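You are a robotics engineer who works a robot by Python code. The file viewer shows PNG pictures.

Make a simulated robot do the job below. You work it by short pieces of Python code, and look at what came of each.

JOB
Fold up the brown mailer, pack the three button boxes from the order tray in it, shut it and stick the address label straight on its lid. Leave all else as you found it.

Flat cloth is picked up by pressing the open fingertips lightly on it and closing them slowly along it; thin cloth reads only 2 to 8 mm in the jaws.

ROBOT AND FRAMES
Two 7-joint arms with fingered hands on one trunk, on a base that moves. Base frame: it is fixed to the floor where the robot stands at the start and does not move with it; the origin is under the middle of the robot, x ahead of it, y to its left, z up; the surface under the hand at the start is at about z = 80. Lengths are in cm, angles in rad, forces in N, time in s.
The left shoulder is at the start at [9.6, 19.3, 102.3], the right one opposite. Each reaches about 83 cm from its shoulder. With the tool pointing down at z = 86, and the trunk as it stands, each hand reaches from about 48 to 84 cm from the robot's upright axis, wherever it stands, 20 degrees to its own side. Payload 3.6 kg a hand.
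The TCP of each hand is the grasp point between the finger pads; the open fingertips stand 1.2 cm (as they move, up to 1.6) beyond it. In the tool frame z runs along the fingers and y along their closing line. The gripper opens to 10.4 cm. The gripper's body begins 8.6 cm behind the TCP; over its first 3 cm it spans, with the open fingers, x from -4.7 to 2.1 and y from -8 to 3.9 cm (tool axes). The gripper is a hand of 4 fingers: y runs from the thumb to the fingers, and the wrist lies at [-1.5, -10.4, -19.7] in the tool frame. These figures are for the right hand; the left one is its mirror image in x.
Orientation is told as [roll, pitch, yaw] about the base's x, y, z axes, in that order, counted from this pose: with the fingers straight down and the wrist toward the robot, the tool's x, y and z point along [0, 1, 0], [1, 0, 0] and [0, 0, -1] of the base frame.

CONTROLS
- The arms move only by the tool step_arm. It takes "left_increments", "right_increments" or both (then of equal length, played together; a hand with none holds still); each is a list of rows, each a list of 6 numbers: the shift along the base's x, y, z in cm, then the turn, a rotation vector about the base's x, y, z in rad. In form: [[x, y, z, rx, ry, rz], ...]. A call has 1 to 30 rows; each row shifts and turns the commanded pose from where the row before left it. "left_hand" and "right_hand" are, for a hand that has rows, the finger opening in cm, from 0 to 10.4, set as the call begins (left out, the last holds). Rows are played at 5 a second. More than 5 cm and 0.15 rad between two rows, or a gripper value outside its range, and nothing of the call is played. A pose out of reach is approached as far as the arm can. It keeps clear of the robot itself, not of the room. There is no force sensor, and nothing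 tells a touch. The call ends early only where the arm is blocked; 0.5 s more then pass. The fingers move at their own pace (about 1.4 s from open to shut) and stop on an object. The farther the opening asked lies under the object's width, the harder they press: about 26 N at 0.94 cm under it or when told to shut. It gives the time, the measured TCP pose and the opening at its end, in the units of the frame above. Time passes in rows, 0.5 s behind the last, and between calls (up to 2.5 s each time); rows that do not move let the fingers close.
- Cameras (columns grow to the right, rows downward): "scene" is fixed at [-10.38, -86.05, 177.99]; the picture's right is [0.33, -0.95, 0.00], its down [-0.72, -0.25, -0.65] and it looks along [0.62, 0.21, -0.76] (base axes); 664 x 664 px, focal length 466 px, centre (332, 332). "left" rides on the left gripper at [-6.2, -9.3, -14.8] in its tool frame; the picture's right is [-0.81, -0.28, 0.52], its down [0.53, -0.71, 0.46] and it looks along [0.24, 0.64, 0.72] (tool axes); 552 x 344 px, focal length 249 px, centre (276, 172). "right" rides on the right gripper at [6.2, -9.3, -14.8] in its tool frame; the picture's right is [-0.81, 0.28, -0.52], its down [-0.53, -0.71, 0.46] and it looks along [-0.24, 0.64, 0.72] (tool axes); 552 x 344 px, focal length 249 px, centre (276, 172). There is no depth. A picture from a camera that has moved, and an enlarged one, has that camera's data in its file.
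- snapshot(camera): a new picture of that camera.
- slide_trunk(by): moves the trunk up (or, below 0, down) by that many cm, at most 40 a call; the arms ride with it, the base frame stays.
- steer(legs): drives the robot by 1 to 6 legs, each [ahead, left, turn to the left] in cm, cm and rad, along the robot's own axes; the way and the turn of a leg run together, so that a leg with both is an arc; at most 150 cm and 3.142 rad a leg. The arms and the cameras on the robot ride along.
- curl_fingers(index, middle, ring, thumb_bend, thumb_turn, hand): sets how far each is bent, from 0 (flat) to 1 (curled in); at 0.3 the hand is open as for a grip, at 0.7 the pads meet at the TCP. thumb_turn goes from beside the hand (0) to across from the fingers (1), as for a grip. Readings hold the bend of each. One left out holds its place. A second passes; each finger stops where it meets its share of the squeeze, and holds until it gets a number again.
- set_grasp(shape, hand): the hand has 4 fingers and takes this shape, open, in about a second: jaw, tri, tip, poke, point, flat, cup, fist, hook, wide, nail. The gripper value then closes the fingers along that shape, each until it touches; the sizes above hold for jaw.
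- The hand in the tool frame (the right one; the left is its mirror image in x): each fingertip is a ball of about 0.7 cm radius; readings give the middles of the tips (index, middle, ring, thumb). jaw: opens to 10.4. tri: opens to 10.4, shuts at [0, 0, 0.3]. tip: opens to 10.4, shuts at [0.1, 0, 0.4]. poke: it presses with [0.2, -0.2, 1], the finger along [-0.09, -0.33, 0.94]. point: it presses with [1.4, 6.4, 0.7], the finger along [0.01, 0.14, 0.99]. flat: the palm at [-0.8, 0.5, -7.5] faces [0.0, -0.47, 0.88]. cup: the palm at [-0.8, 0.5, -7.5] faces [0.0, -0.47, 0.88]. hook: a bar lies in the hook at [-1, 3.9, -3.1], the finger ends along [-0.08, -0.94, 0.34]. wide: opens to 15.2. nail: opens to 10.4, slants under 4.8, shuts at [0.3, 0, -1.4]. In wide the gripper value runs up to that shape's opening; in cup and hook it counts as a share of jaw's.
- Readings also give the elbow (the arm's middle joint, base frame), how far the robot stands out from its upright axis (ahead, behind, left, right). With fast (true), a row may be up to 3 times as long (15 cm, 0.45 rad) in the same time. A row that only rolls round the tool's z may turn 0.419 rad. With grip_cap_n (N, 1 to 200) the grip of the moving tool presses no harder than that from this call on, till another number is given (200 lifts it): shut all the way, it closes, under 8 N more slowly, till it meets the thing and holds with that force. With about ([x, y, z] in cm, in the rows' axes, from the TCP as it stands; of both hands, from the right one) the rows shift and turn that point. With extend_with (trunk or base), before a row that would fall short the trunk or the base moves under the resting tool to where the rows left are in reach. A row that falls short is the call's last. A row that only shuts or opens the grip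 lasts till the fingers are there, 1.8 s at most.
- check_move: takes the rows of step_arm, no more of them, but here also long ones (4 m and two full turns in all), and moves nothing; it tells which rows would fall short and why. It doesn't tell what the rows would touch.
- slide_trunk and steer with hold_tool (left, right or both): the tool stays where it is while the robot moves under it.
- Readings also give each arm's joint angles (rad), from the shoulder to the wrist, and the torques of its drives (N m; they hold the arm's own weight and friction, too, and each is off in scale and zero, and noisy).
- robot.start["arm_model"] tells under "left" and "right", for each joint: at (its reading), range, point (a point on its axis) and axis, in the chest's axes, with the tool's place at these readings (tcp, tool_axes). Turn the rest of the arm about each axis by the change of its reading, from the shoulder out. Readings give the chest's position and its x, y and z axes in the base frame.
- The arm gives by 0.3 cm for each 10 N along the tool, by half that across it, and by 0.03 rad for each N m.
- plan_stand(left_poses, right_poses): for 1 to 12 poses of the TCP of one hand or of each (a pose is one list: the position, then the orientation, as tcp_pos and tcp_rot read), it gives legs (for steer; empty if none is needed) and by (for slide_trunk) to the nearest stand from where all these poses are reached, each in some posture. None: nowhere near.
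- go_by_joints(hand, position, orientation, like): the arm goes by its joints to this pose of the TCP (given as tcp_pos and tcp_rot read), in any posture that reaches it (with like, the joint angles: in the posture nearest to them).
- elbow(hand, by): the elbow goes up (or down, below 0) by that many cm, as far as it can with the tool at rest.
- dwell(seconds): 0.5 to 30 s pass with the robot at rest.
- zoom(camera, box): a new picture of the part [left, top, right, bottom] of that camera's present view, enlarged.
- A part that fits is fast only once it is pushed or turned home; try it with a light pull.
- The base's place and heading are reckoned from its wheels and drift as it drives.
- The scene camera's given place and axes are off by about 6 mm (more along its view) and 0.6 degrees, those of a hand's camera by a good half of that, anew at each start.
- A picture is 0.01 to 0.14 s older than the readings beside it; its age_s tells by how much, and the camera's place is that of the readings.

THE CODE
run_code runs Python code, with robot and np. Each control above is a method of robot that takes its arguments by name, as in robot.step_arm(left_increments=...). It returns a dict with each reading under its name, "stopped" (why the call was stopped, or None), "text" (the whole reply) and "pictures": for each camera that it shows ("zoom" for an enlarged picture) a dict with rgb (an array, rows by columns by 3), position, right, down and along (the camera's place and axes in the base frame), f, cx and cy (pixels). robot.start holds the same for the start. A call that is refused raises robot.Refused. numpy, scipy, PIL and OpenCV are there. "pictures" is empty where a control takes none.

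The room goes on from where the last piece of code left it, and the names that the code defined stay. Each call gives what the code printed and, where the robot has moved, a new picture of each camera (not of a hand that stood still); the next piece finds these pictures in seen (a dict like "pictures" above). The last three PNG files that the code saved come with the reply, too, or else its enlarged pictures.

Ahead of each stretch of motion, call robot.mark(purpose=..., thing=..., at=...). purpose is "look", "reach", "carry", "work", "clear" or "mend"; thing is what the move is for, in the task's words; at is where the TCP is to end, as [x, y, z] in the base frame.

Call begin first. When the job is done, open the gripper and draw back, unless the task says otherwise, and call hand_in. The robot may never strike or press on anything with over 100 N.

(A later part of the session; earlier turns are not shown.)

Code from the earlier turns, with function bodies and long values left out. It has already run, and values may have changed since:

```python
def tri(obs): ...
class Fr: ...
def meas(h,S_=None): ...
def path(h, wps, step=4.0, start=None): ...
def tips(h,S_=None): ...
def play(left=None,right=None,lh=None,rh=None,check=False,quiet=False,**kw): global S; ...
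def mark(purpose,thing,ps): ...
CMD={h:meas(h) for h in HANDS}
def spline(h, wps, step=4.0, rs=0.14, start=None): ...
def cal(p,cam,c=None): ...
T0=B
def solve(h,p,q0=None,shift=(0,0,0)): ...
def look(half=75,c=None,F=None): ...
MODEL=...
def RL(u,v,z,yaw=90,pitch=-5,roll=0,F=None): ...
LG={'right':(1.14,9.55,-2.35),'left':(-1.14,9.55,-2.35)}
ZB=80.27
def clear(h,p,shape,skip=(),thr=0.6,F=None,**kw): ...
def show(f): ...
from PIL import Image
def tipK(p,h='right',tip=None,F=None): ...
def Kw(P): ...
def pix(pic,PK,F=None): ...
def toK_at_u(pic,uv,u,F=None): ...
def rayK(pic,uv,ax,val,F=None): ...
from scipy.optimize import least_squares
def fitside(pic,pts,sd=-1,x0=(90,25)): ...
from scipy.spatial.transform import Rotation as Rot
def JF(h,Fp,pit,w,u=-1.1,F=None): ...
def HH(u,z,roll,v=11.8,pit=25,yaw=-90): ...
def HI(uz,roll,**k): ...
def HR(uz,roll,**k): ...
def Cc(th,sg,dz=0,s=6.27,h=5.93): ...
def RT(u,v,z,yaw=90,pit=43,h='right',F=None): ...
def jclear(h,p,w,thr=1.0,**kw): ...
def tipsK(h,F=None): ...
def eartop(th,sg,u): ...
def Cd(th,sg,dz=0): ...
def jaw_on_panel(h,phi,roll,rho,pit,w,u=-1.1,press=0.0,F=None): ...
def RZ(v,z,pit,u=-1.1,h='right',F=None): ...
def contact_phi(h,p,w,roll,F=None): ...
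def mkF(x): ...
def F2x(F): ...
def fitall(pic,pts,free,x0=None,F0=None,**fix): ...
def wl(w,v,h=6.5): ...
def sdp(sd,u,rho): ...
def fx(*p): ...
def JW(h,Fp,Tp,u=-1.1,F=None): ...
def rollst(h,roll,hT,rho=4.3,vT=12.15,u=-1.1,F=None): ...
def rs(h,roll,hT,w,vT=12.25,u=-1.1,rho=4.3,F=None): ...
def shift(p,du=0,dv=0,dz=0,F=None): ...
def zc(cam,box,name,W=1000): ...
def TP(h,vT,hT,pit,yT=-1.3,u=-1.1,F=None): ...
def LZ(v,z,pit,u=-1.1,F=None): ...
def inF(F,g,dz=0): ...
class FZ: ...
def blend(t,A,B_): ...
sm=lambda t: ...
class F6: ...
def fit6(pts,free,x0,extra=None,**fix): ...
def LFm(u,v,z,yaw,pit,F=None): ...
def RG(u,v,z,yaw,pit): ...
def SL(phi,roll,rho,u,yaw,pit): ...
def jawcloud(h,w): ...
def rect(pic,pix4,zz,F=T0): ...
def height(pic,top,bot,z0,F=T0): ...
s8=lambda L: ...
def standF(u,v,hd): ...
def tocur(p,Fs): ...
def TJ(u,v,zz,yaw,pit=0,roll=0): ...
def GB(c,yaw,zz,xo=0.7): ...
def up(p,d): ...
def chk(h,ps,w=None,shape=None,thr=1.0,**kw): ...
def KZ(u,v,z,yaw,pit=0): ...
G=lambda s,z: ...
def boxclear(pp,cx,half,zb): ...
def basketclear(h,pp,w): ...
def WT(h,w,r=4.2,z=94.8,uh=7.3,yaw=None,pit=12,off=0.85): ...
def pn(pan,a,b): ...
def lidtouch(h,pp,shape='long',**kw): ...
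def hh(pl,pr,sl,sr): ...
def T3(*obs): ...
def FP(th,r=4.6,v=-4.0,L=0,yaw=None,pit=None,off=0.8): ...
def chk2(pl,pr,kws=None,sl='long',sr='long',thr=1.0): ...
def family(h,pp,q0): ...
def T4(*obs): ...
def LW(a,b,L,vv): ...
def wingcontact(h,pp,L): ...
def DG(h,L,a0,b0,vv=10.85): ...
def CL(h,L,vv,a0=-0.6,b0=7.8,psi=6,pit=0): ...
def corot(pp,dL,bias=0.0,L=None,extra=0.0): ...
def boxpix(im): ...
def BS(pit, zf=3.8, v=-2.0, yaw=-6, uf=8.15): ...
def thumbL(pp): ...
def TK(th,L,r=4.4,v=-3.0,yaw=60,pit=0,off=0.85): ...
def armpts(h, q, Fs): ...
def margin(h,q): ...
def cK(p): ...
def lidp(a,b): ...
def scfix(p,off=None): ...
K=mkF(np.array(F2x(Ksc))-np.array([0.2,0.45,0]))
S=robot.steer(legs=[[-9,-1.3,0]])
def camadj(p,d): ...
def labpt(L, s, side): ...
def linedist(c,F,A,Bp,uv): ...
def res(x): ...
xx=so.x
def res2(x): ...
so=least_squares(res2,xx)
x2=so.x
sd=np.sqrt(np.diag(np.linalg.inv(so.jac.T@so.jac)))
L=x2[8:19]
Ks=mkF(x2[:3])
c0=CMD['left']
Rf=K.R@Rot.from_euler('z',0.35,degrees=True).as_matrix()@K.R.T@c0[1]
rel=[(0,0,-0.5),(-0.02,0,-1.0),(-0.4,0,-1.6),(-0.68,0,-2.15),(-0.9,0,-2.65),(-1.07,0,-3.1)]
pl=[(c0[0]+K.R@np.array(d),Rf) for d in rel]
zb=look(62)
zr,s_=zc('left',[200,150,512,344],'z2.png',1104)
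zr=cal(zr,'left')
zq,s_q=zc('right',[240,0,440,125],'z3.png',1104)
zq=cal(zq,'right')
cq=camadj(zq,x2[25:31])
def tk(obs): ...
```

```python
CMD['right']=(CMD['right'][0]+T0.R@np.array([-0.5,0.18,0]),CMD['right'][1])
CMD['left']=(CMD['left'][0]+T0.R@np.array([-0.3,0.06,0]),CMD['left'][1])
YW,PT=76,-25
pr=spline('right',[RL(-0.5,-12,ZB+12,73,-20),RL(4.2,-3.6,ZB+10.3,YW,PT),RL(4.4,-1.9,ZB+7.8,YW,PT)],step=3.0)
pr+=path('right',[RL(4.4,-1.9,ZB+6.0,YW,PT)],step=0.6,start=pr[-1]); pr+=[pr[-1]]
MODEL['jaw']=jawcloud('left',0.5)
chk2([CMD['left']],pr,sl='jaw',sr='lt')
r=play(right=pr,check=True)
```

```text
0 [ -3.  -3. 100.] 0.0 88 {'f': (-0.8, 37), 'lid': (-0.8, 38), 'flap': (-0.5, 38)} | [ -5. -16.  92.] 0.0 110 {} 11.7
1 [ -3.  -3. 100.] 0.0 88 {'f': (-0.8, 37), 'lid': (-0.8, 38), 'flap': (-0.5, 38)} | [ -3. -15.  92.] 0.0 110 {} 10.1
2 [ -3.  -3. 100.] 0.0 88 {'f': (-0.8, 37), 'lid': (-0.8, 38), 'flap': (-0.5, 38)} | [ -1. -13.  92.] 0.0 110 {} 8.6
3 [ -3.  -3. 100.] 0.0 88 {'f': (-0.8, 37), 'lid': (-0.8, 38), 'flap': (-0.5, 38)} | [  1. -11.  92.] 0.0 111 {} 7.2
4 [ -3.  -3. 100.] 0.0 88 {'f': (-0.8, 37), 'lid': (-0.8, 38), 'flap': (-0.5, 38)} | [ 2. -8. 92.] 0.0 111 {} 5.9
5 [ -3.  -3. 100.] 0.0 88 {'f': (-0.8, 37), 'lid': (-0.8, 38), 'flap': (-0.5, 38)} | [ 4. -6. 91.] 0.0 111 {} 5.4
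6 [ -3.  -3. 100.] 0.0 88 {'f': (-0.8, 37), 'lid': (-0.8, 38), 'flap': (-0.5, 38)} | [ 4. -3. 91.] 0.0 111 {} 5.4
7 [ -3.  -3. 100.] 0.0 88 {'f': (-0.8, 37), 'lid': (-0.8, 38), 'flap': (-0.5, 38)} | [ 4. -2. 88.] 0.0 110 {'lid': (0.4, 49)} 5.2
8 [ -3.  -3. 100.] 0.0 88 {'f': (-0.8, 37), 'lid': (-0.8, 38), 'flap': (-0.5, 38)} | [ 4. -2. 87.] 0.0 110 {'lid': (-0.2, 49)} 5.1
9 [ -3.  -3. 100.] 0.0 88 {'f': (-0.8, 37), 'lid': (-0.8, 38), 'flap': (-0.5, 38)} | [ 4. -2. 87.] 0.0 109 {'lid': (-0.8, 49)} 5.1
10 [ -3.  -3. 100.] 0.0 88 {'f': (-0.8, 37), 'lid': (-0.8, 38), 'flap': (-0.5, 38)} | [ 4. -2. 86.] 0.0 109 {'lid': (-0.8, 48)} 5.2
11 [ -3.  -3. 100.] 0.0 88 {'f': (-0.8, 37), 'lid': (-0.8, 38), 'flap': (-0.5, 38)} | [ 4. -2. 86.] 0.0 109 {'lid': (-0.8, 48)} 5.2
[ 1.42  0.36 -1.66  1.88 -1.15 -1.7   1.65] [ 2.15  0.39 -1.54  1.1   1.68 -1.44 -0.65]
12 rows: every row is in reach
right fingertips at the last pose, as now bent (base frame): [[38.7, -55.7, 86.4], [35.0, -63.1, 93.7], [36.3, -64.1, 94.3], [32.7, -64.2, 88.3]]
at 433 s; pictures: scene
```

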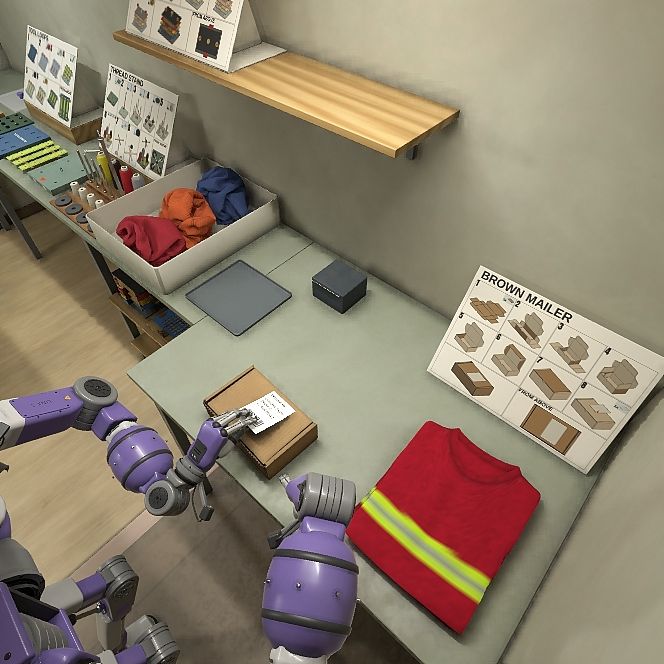

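```python
qR=np.array(S['right_joint angles'])
for yw in (70,80,90):
  for pt in (-45,-52,-58):
    out=[]
    for (u,v) in [(4.4,-1.9),(4.9,0.9),(-4.3,0.9),(-4.3,-4.7)]:
        q,e,el=solve('right',RL(u,v,ZB+7,yw,pt),qR); out.append((round(e,1),int(el[2]),np.round(q[[3,5]],2).tolist(),float(margin('right',q).min())))
    print(yw,pt,out)
```

```text
70 -45 [(np.float64(0.0), 112, [0.77, -1.73], 0.28), (np.float64(0.0), 112, [0.61, -1.73], 0.28), (np.float64(0.0), 112, [1.36, -1.73], 0.28), (np.float64(0.0), 112, [1.46, -1.74], 0.27)]
70 -52 [(np.float64(0.0), 112, [0.48, -1.81], 0.2), (np.float64(0.7), 111, [0.31, -1.8], 0.18), (np.float64(0.0), 113, [1.22, -1.83], 0.18), (np.float64(0.0), 113, [1.35, -1.83], 0.17)]
70 -58 [(np.float64(1.0), 111, [0.35, -1.87], 0.14), (np.float64(2.1), 111, [0.35, -1.86], 0.14), (np.float64(0.0), 113, [1.09, -1.91], 0.1), (np.float64(0.0), 113, [1.24, -1.91], 0.1)]
80 -45 [(np.float64(0.0), 112, [0.71, -1.71], 0.3), (np.float64(0.0), 112, [0.51, -1.71], 0.3), (np.float64(0.0), 112, [1.33, -1.72], 0.29), (np.float64(0.0), 112, [1.43, -1.73], 0.28)]
80 -52 [(np.float64(0.0), 112, [0.47, -1.78], 0.23), (np.float64(0.7), 111, [0.32, -1.77], 0.18), (np.float64(0.0), 113, [1.22, -1.81], 0.19), (np.float64(0.0), 113, [1.35, -1.82], 0.19)]
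80 -58 [(np.float64(0.6), 111, [0.31, -1.82], 0.17), (np.float64(2.0), 111, [0.35, -1.82], 0.16), (np.float64(0.0), 113, [1.11, -1.89], 0.12), (np.float64(0.0), 113, [1.26, -1.89], 0.12)]
90 -45 [(np.float64(0.0), 112, [0.65, -1.69], 0.32), (np.float64(0.0), 111, [0.4, -1.69], 0.26), (np.float64(0.0), 112, [1.3, -1.71], 0.3), (np.float64(0.0), 112, [1.4, -1.72], 0.29)]
90 -52 [(np.float64(0.0), 112, [0.48, -1.75], 0.26), (np.float64(0.7), 111, [0.32, -1.74], 0.17), (np.float64(0.0), 113, [1.22, -1.79], 0.21), (np.float64(0.0), 113, [1.35, -1.8], 0.21)]
90 -58 [(np.float64(0.2), 111, [0.19, -1.77], 0.1), (np.float64(2.1), 111, [0.35, -1.78], 0.15), (np.float64(0.0), 113, [1.14, -1.86], 0.15), (np.float64(0.0), 113, [1.29, -1.86], 0.15)]
at 433 s; pictures: none, as the robot has not moved
```

```python
YW,PT=70,-47
pr=spline('right',[RL(-0.5,-12,ZB+12,70,-28),RL(4.1,-3.6,ZB+10.3,YW,-44),RL(4.3,-1.9,ZB+8.0,YW,PT)],step=3.0)
pr+=path('right',[RL(4.3,-1.9,ZB+6.8,YW,PT)],step=0.45,start=pr[-1]); pr+=[pr[-1]]
print([hh(CMD['left'],p,'jaw','lt') for p in pr])
mark('work','address label',pr)
play(right=pr)
print(tipsK('right')[0],S['right_fingertips'][0],tipsK('left'))
zb=look(62); Image.fromarray(zb['rgb']).resize((1000,1000),Image.LANCZOS).save('z1.png')
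zq,s_q=zc('right',[190,0,450,162],'z3.png',1104); zq=cal(zq,'right')
```

```text
[11.6, 10.1, 8.5, 7.2, 5.9, 5.3, 5.3, 5.2, 5.2, 5.2, 5.1, 5.1]
t 435.6 stopped None
left tri open 0.23 tcp [-9.11 -2.35 89.78] err [0.02 0.02 0.11] rerr [-0.05 -0.04 -0.35] elb [-30.02  27.8   89.03]
   idx [-8.71 -3.07 90.17] thb [-9.05 -2.28 89.15] tool [-0.72, 0.46, 0.31] [0.09, -0.59, 0.21] q [ 1.42  0.36 -1.66  1.88 -1.15 -1.7   1.65]
right fingers open 9.04 tcp [ -3.89 -10.75  92.66] err [0.01 0.04 0.21] rerr [ 0.82 -0.88 -0.28] elb [-25.43 -19.   112.19]
   idx [-1.52 -2.58 87.41] thb [ -4.16 -11.15  93.06] tool [1.17, 9.63, -2.41] [0.09, -0.62, 0.06] q [ 2.24  0.07 -1.61  0.76  1.57 -1.75 -0.56]
[4.44, -1.69, 7.14] [1.17, 9.63, -2.41] [[-2.72, -2.62, 9.9], [-2.68, -0.9, 10.04], [-9.77, 0.37, 10.66], [-3.1, -1.85, 8.88]]
at 436 s; pictures: scene, right, z1.png, z3.png
```

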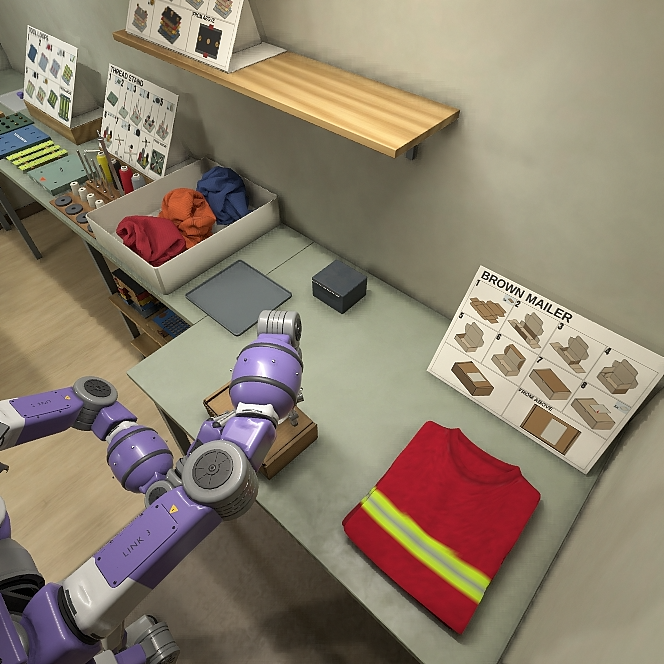

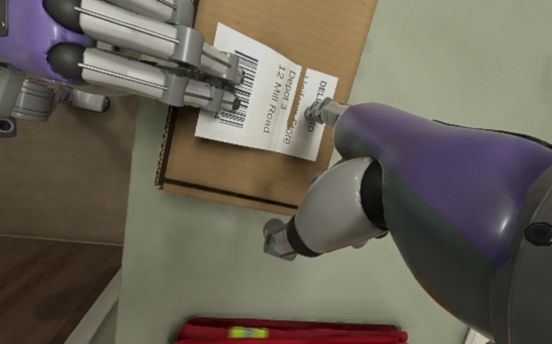

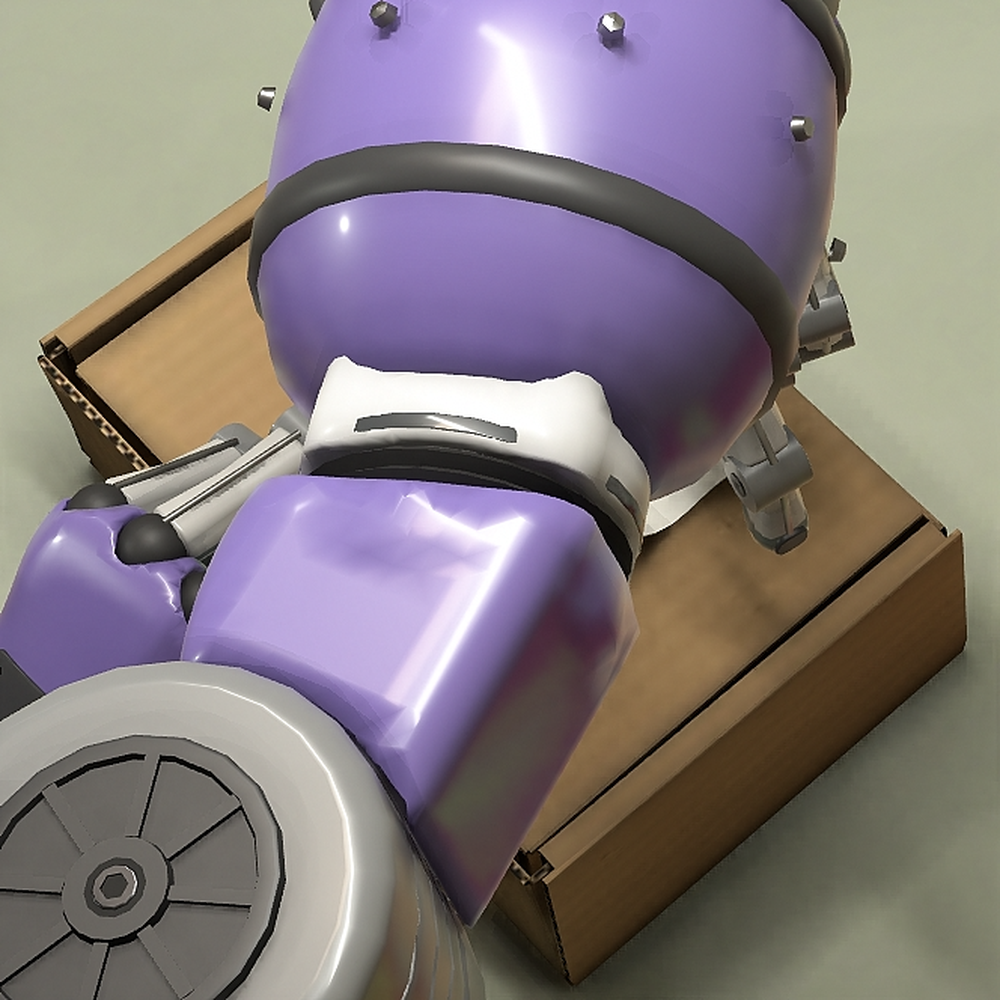

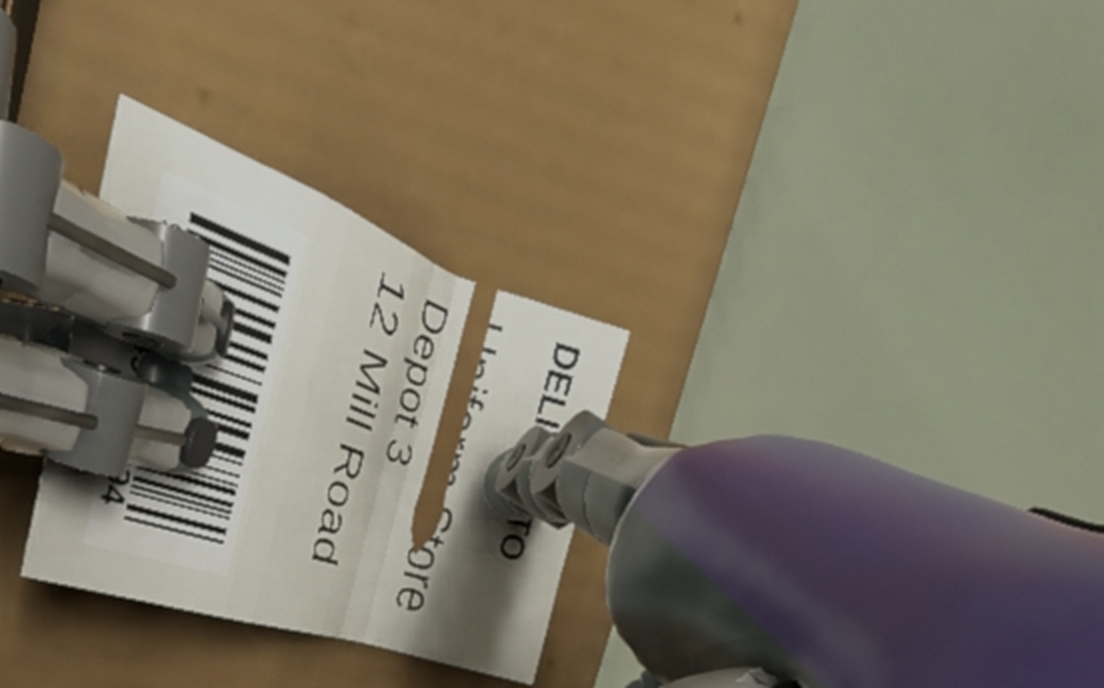

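```python
c0=CMD['left']
rel=[(0,0,0.25),(-0.3,0,0.4),(-1.5,0,0.4),(-3.0,0,0.4),(-4.8,0,0.7),(-7,0.3,1.6),(-9,1.0,3.0)]
pl=[(c0[0]+K.R@np.array(d),c0[1]) for d in rel]
q=np.array(S['left_joint angles'])
for p in pl[-2:]:
    q,e,el=solve('left',p,q); print(round(e,2),np.round(q,2))
mark('clear','address label',pl)
play(left=pl,lh=1.8)
print(tipsK('right')[0],S['right_fingertips'][0],tipsK('left'))
zq,s_q=zc('right',[160,0,420,162],'z3.png',1104); zq=cal(zq,'right')
zr,s_=zc('left',[200,150,512,344],'z2.png',1104); zr=cal(zr,'left')
```

```text
0.02 [ 1.37  0.36 -1.73  2.09 -1.27 -1.83  1.47]
0.0 [ 1.36  0.38 -1.75  2.18 -1.3  -1.87  1.4 ]
t 437.5 stopped None
left tri open 2.0 tcp [-18.24  -0.81  92.83] err [-0.19  0.01  0.16] rerr [-0.02  0.19 -0.18] elb [-35.06  29.56  84.83]
   idx [-17.43  -1.73  94.27] thb [-18.41  -0.98  90.97] tool [-0.94, 1.57, 0.46] [-0.12, -1.85, 0.3] q [ 1.18  0.39 -1.57  2.19 -1.39 -1.69  1.35]
right fingers open 9.08 tcp [ -4.12 -10.82  92.47] err [-0.22 -0.03  0.02] rerr [ 0.17 -0.64 -0.52] elb [-25.34 -18.59 112.26]
   idx [-1.74 -2.72 87.12] thb [ -4.39 -11.21  92.88] tool [1.17, 9.63, -2.41] [0.09, -0.62, 0.06] q [ 2.24  0.07 -1.61  0.76  1.57 -1.75 -0.56]
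[4.22, -1.84, 6.85] [1.17, 9.63, -2.41] [[-11.5, -1.81, 14.0], [-11.59, 0.06, 13.96], [-18.05, 1.35, 13.16], [-12.52, -1.12, 10.7]]
at 438 s; pictures: scene, left, z3.png, z2.png
```

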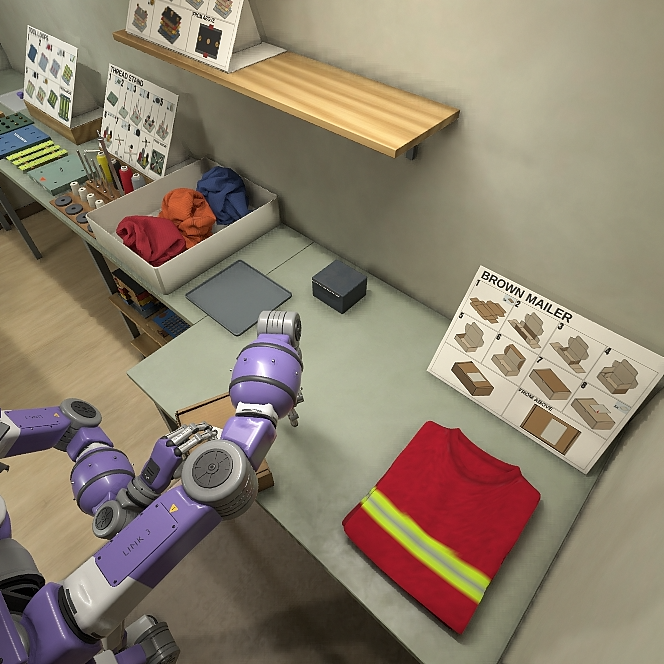

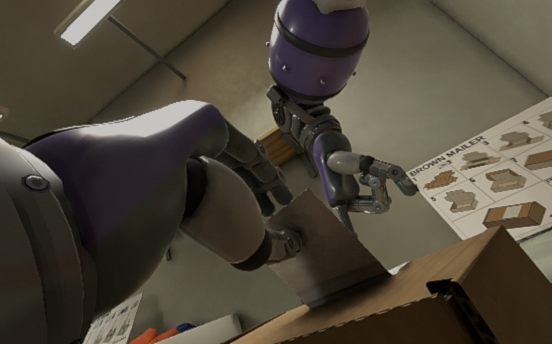

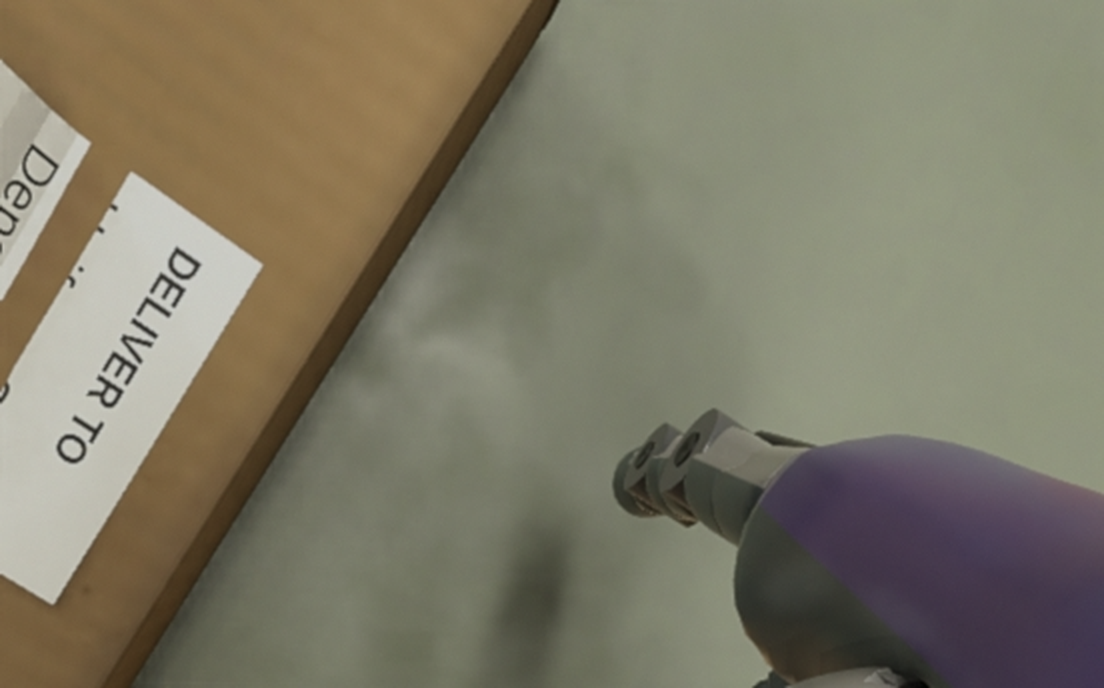

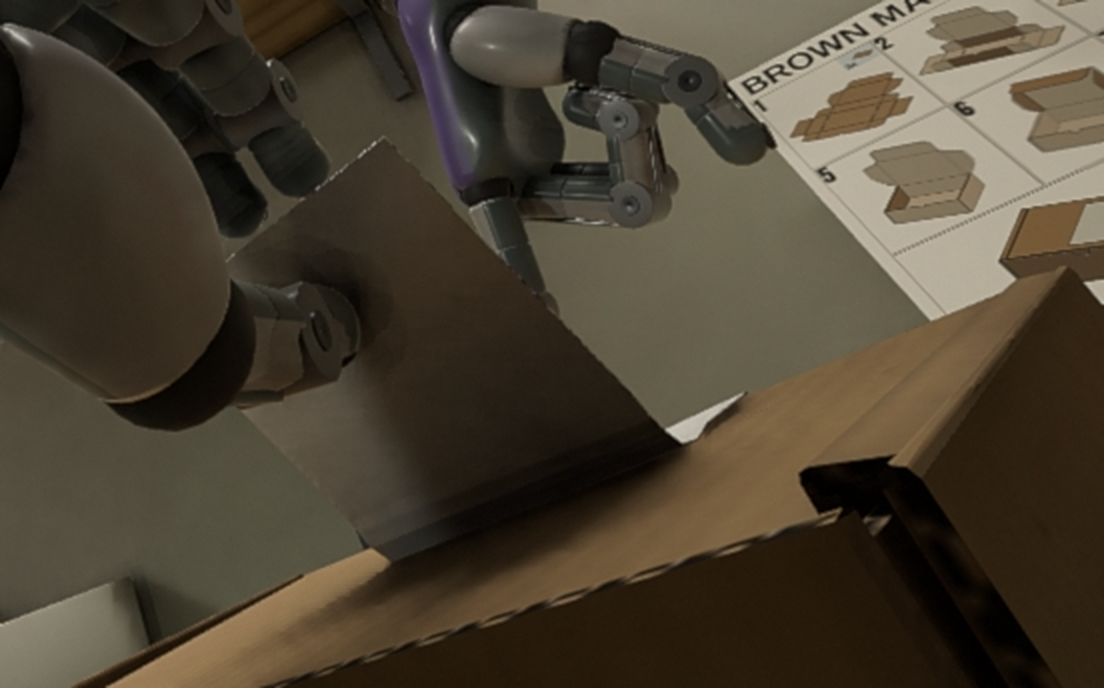

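```python
zb=look(75,c=[-9,0,84]); Image.fromarray(zb['rgb']).resize((1328,1328),Image.LANCZOS).save('z1.png')
zq,s_q=zc('right',[0,0,320,250],'z3.png',1104); zq=cal(zq,'right')
zr,s_=zc('left',[0,0,552,344],'z2.png',1104); zr=cal(zr,'left')
print(S['left_joint torques'],S['left_bend'])
```

```text
[11.82, -1.09, 3.57, 3.38, -0.84, 0.16, 0.01] [0.63, 0.63, 0.95, 0.62, 1.0]
at 438 s; pictures: z1.png, z3.png, z2.png
```

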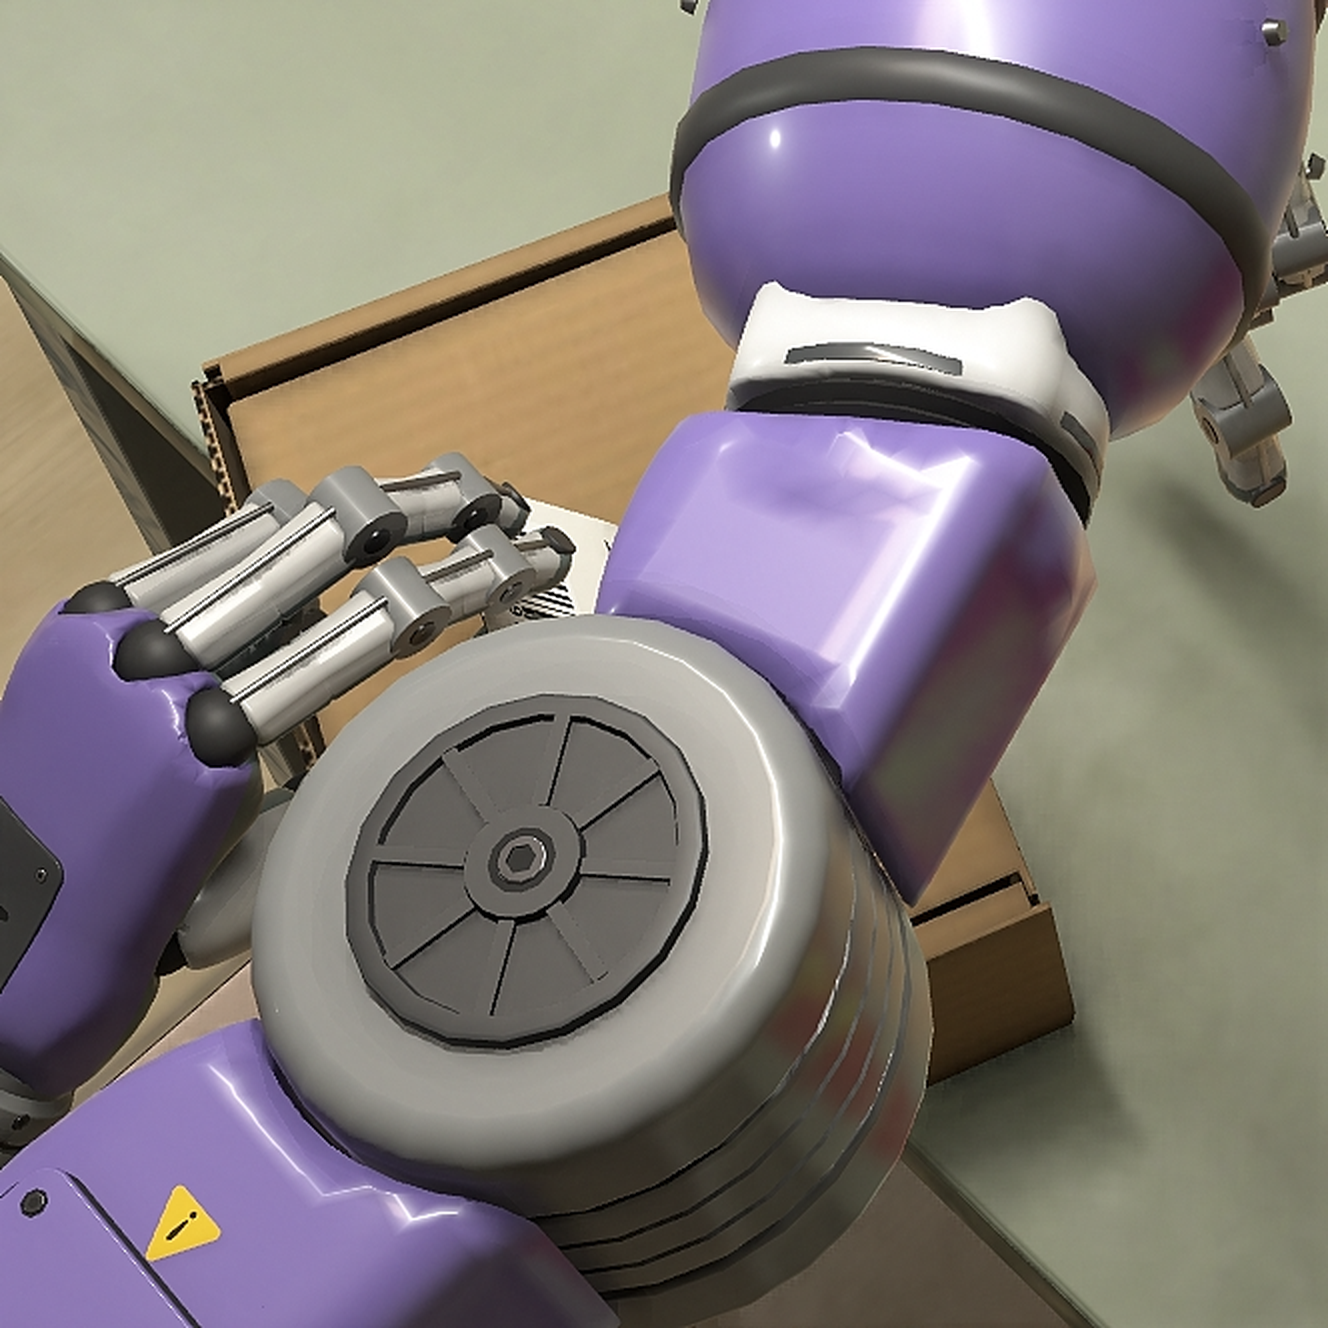

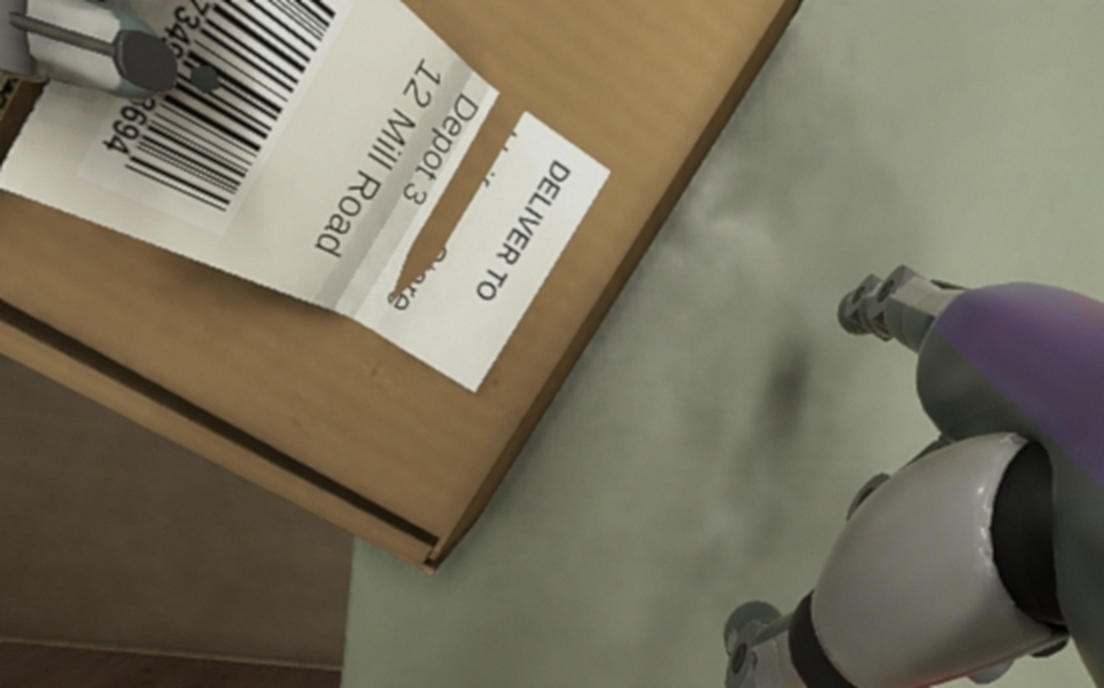

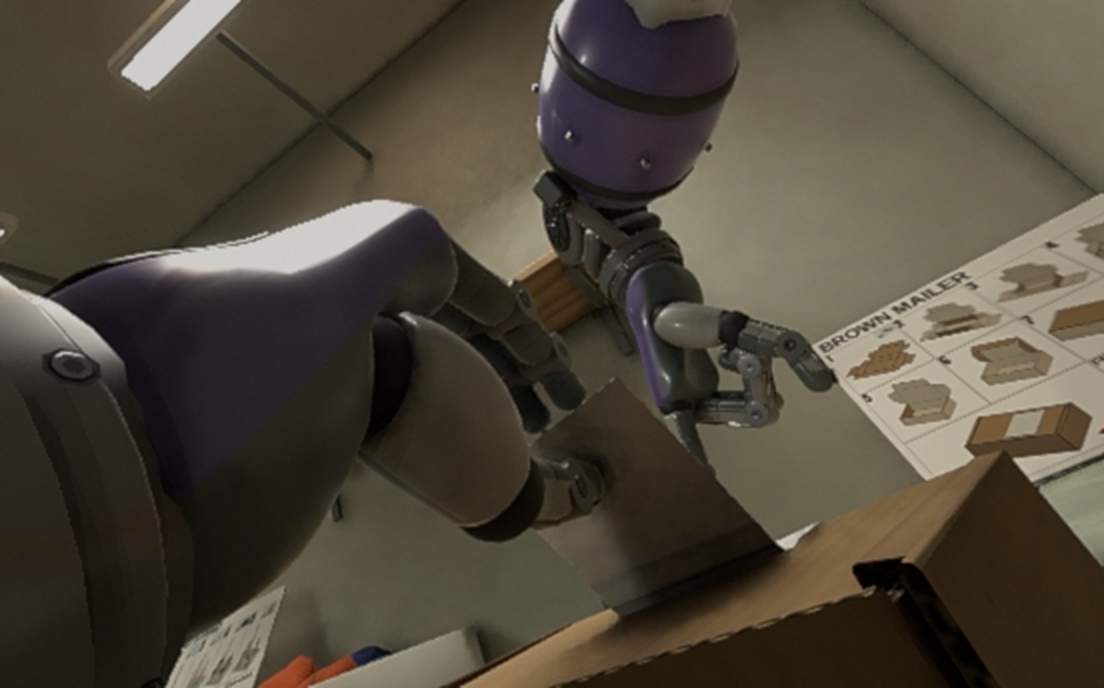

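```python
zbA,zqA,zrA=zb,zq,zr; sqA,srA=s_q,s_
class F6:
    def __init__(s,x):
        s.R=T0.R@Rot.from_euler('xyz',[x[3],x[4],x[2]],degrees=True).as_matrix(); s.o=T0.w((x[0],x[1],ZB+x[5]))
    def w(s,p): return s.o+s.R@(np.array(p,float)-[0,0,ZB])
    def l(s,p): return (np.array(p,float)-s.o)@s.R+[0,0,ZB]
hu,hv,hz,lb=7.28,11.4,6.48,6.45
def res3(x):
    F=F6(x); lid=x[6]; cl=camadj(zrA,x2[19:25]+np.r_[x[7:10],0,0,0]); cq=camadj(zqA,x2[25:31]+np.r_[x[10:13],0,0,0]); r=[]
    def add(c,P,uv,s,w=1): r.extend(w*(pix(c,P,F)-np.array(uv)/s))
    t=ZB+hz; lz=ZB+lb
    LBR=(hu-0.35,-10.2,lz); LFL=(hu-0.35-13.75,10.2,lz-13.75*np.sin(np.radians(lid)))
    add(zbA,(-hu,hv,t),(205,364),2); add(zbA,(hu,-hv,t),(1050,901),2); add(zbA,(hu,-hv,ZB-.05),(1074,1017),2); add(zbA,LBR,(1018,874),2,.4); add(zbA,LFL,(228,402),2,.4)
    r.append(linedist(zbA,F,(-hu,hv,t),(hu,hv,t),np.array((668,194))/2)); r.append(linedist(zbA,F,(-hu,-hv,ZB-.05),(hu,-hv,ZB-.05),np.array((930,1086))/2))
    add(cq,(hu,-hv,t),(432,574),sqA); add(cq,LBR,(440,540),sqA,.4); r.append(linedist(cq,F,(-hu,-hv,t),(hu,-hv,t),np.array((0,352))/sqA))
    r.append(linedist(cq,F,(hu,-10,ZB),(hu,10,ZB),np.array((802,0))/sqA))
    add(cl,(hu,-hv,t),(1003,451),srA); add(cl,(-hu,-hv,t),(903,560),srA)
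    r+=list(x[7:13]/0.25)+[(lid-2.4)/1]
    return np.array(r)
so=least_squares(res3,np.r_[-16,0,-20,0,0,0,2.4,np.zeros(6)]); x3=so.x; sd=np.sqrt(np.diag(np.linalg.inv(so.jac.T@so.jac)))
print('u v yaw roll pitch dz lid',np.round(x3[:7],2),np.round(sd[:7],2),np.round(x3[7:],2)); print(np.round(so.fun,1))
FA=F6(x3)
for n,p in dict(FL=(-hu,hv,ZB),BL=(hu,hv,ZB),BR=(hu,-hv,ZB),FR=(-hu,-hv,ZB)).items(): print(n,np.round(T0.l(FA.w(p)),2))
cq=camadj(zqA,x2[25:31]+np.r_[x3[10:13],0,0,0])
print('label far corners',[rayK(cq,np.array(uv)/sqA,2,ZB+6.45,F=FA) for uv in [(610,172),(476,392),(340,312)]])
print('table edge',[rayK(zbA,np.array(uv)/2,2,80.16,F=T0) for uv in [(0,243),(205,455),(925,1143),(1108,1328)]],[rayK(cq,np.array(uv)/sqA,2,80.16,F=T0) for uv in [(354,540),(343,688)]])
print('thumb in mailer frame',np.round(FA.l(T0.w(tips('left')[3]+[0,0.45,0]))-[0,0,ZB],2))
```

```text
u v yaw roll pitch dz lid [-15.73   0.59 -22.92  -0.27   0.33   0.13   1.49] [0.04 0.08 0.1  0.29 0.19 0.13 0.69] [ 0.01 -0.06  0.12  0.02  0.06 -0.01]
[-0.4  0.1 -0.5  1.1  0.9  0.9 -0.1 -1.7  1.7  0.1  0.  -1.6  0.3 -0.3  0.4 -0.8  0.6 -0.1 -0.1 -0.1  0.  -0.   0.  -0.2  0.5  0.1  0.2 -0.  -0.9]
FL [-17.99  13.93  80.38]
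BL [-4.58  8.26 80.3 ]
BR [-13.46 -12.74  80.41]
FR [-26.87  -7.07  80.49]
label far corners [array([ 5.59,  1.82, 86.72]), array([ 5.6 , -5.76, 86.72]), array([ 1.42, -5.77, 86.72])]
table edge [array([-18.2 ,  26.15,  80.16]), array([-18.36,  16.25,  80.16]), array([-17.94, -12.21,  80.16]), array([-18.01, -18.63,  80.16])] [array([-18.09, -14.42,  80.16]), array([-18.03, -20.89,  80.16])]
thumb in mailer frame [-2.09 -2.13 10.55]
at 438 s; pictures: none, as the robot has not moved
```

```python
Kold=K; K=mkF([-15.73,0.25,-22.9])
def RT(pK,zrel,F=None,yaw=66.5,pit=-47):
    P=T0.l((F or K).w((pK[0],pK[1],0))); return RL(P[0],P[1],ZB+zrel,yaw,pit,F=T0)
t0=tipK(CMD['right'],'right',LG['right']); print('tip now in mailer frame',np.round(t0,1))
pr=spline('right',[RL(-3.5,-2.8,ZB+8.6,66.5,-47,F=T0),RT((5.0,-1.4),9.2),RT((3.5,-2.0),8.0)],step=2.5)
pr+=path('right',[RT((3.5,-2.0),6.72)],step=0.45,start=pr[-1]); pr+=[pr[-1]]
MODEL['jaw']=jawcloud('left',2.0)
q=np.array(S['right_joint angles'])
for p in pr:
    q,e,el=solve('right',p,q); print(np.round(tipK(p,'right',LG['right'])-[0,0,ZB],1),round(e,1),hh(CMD['left'],p,'jaw','lt'),clear('right',p,'lt',thr=0.5))
```

```text
tip now in mailer frame [14.1  2.7 87.1]
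[12.8  2.1  8.5] 0.0 12.3 {}
[11.1  1.3  8.8] 0.0 10.6 {}
[9.1 0.4 9. ] 0.0 8.5 {}
[ 7.  -0.5  9.2] 0.0 6.4 {}
[ 5.1 -1.4  9.2] 0.0 4.5 {}
[ 3.5 -2.   8. ] 0.0 3.0 {'lid': (0.5, 49)}
[ 3.5 -2.   7.6] 0.0 3.0 {'lid': (0.1, 49)}
[ 3.5 -2.   7.1] 0.0 3.1 {'lid': (-0.4, 49)}
[ 3.5 -2.   6.7] 0.0 3.2 {'lid': (-0.8, 49)}
[ 3.5 -2.   6.7] 0.0 3.2 {'lid': (-0.8, 49)}
at 438 s; pictures: none, as the robot has not moved
```

```python
mark('mend','mailer dragged to the table edge by the label',pr)
play(right=pr)
print(tipsK('right')[0],S['right_fingertips'][0],tipsK('left'),S['right_joint torques'])
zq,s_q=zc('right',[120,0,440,250],'z3.png',1104); zq=cal(zq,'right')
zr,s_=zc('left',[200,150,552,344],'z2.png',1104); zr=cal(zr,'left')
```

```text
t 440.0 stopped None
left tri open 1.82 tcp [-18.26  -0.84  92.84] err [-0.21 -0.02  0.17] rerr [-0.04 -0.04 -0.12] elb [-35.18  29.42  84.53]
   idx [-17.45  -1.76  94.28] thb [-18.44  -0.89  91.  ] tool [-0.94, 1.57, 0.46] [0.0, -1.83, 0.27] q [ 1.18  0.39 -1.57  2.18 -1.39 -1.69  1.35]
right fingers open 9.0 tcp [-15.63 -11.06  92.51] err [-0.11 -0.1   0.14] rerr [ 0.96 -0.99 -0.34] elb [-27.91 -29.07 113.13]
   idx [-13.29  -3.    87.37] thb [-15.91 -11.46  92.91] tool [1.16, 9.48, -2.37] [0.09, -0.62, 0.06] q [ 2.27  0.41 -1.61  1.58  1.67 -1.74 -0.08]
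[3.52, -2.05, 7.1] [1.16, 9.48, -2.37] [[-0.81, -2.52, 14.01], [-1.52, -0.79, 13.97], [-8.03, -1.72, 13.14], [-2.05, -2.11, 10.73]] [14.75, -0.74, 4.17, -0.8, -0.31, 0.51, 0.18]
at 440 s; pictures: scene, right, z3.png, z2.png
```

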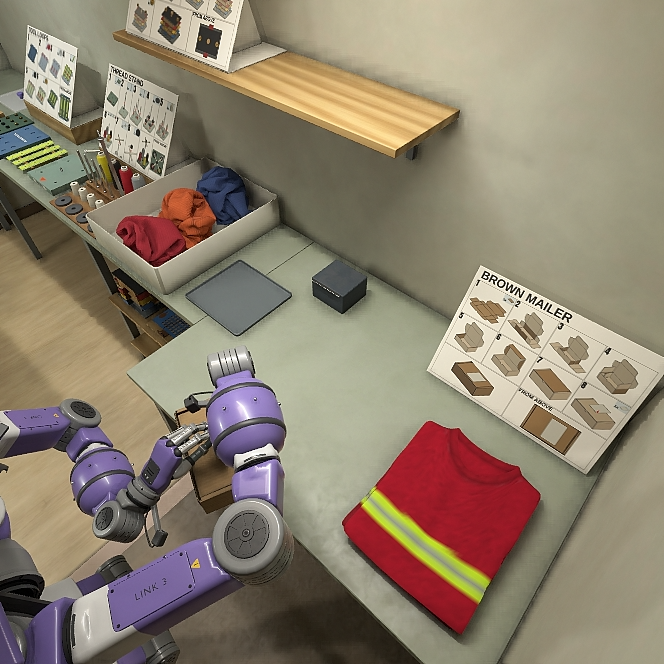

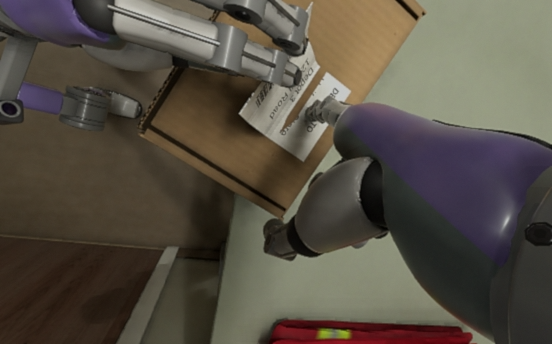

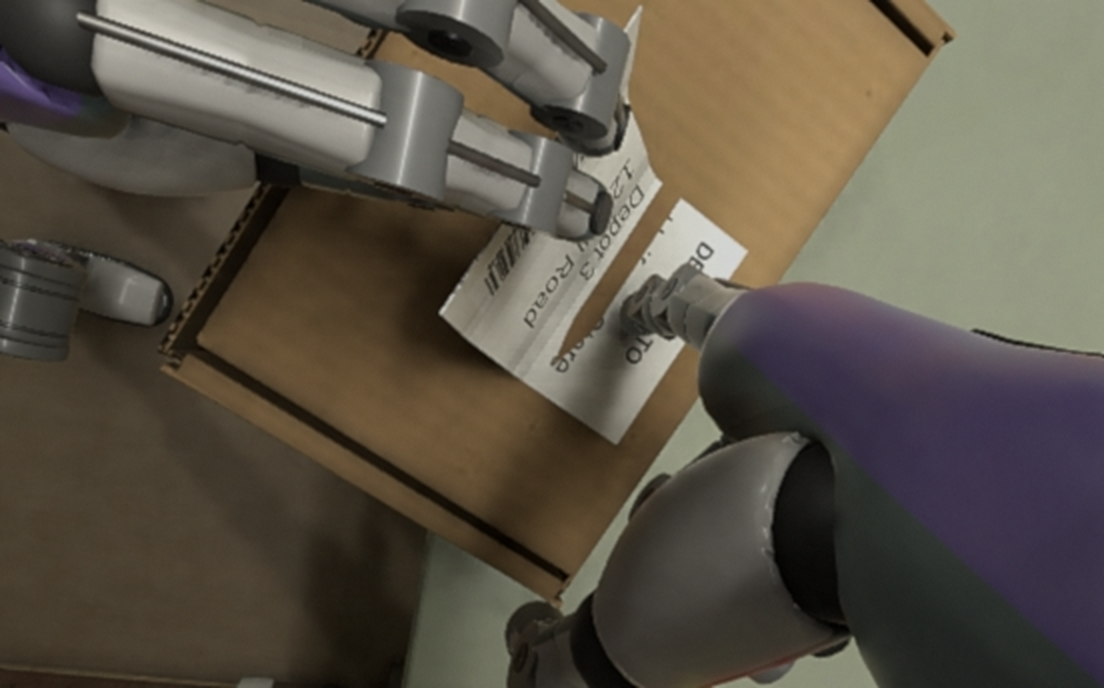

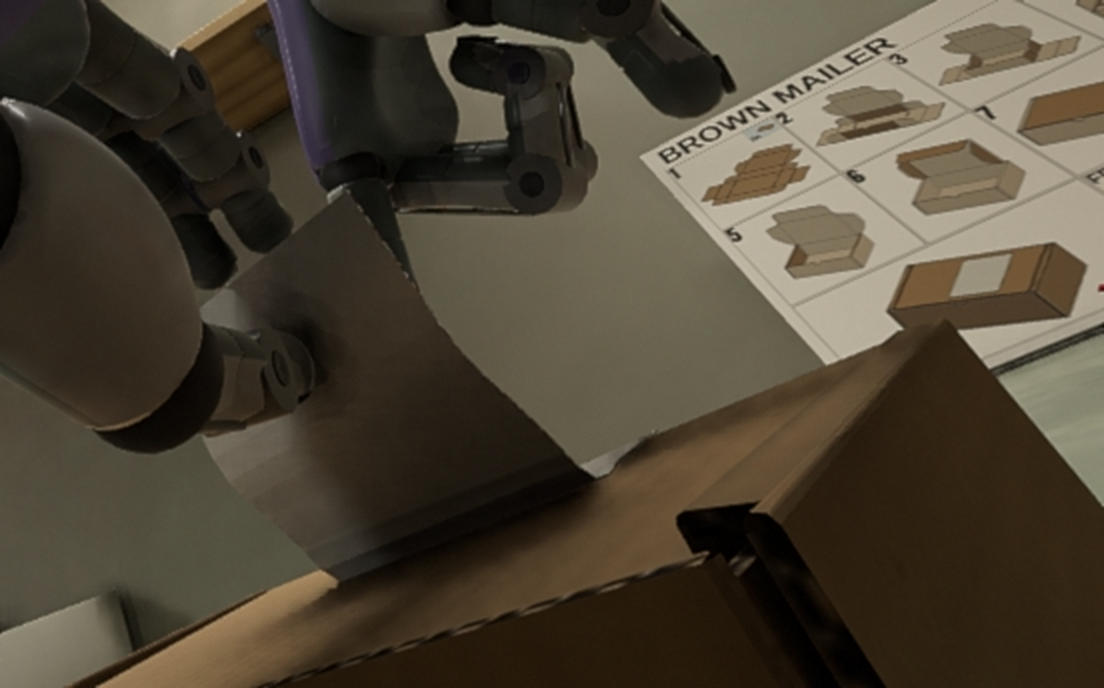

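```python
def both(dl,dr,n):
    a,b=CMD['left'],CMD['right']
    return [(a[0]+T0.R@np.array(dl)*(i+1)/n,a[1]) for i in range(n)],[(b[0]+T0.R@np.array(dr)*(i+1)/n,b[1]) for i in range(n)]
pl,pr=both((2.7,0,-0.3),(3,0.25,0),4)
mark('mend','mailer dragged to the table edge by the label',pr)
play(left=pl,right=pr)
print(tipsK('right')[0],S['right_fingertips'][0],tipsK('left'),S['right_joint torques'])
zq,s_q=zc('right',[120,0,440,250],'z3.png',1104); zq=cal(zq,'right')
zr,s_=zc('left',[200,150,552,344],'z2.png',1104); zr=cal(zr,'left')
```

```text
t 441.4 stopped None
left tri open 1.98 tcp [-15.37  -0.73  92.66] err [-0.02  0.1   0.29] rerr [-0.02 -0.04 -0.01] elb [-34.81  29.59  85.19]
   idx [-14.56  -1.64  94.1 ] thb [-15.55  -0.77  90.82] tool [-0.94, 1.57, 0.46] [0.0, -1.83, 0.27] q [ 1.2   0.41 -1.52  2.13 -1.33 -1.64  1.42]
right fingers open 9.01 tcp [-12.54 -10.72  92.49] err [-0.02 -0.02  0.12] rerr [ 0.77 -0.29 -0.35] elb [-27.01 -27.09 113.15]
   idx [-10.09  -2.79  87.22] thb [-12.81 -11.12  92.9 ] tool [0.96, 9.51, -2.3] [0.09, -0.62, 0.06] q [ 2.26  0.34 -1.61  1.4   1.65 -1.75 -0.19]
[6.38, -0.61, 6.95] [0.96, 9.51, -2.3] [[1.81, -1.29, 13.83], [1.1, 0.44, 13.79], [-5.41, -0.5, 12.96], [0.57, -0.87, 10.55]] [16.15, -0.82, 4.12, -0.55, -0.34, 0.42, 0.22]
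at 441 s; pictures: scene, right, left, z3.png, z2.png
```

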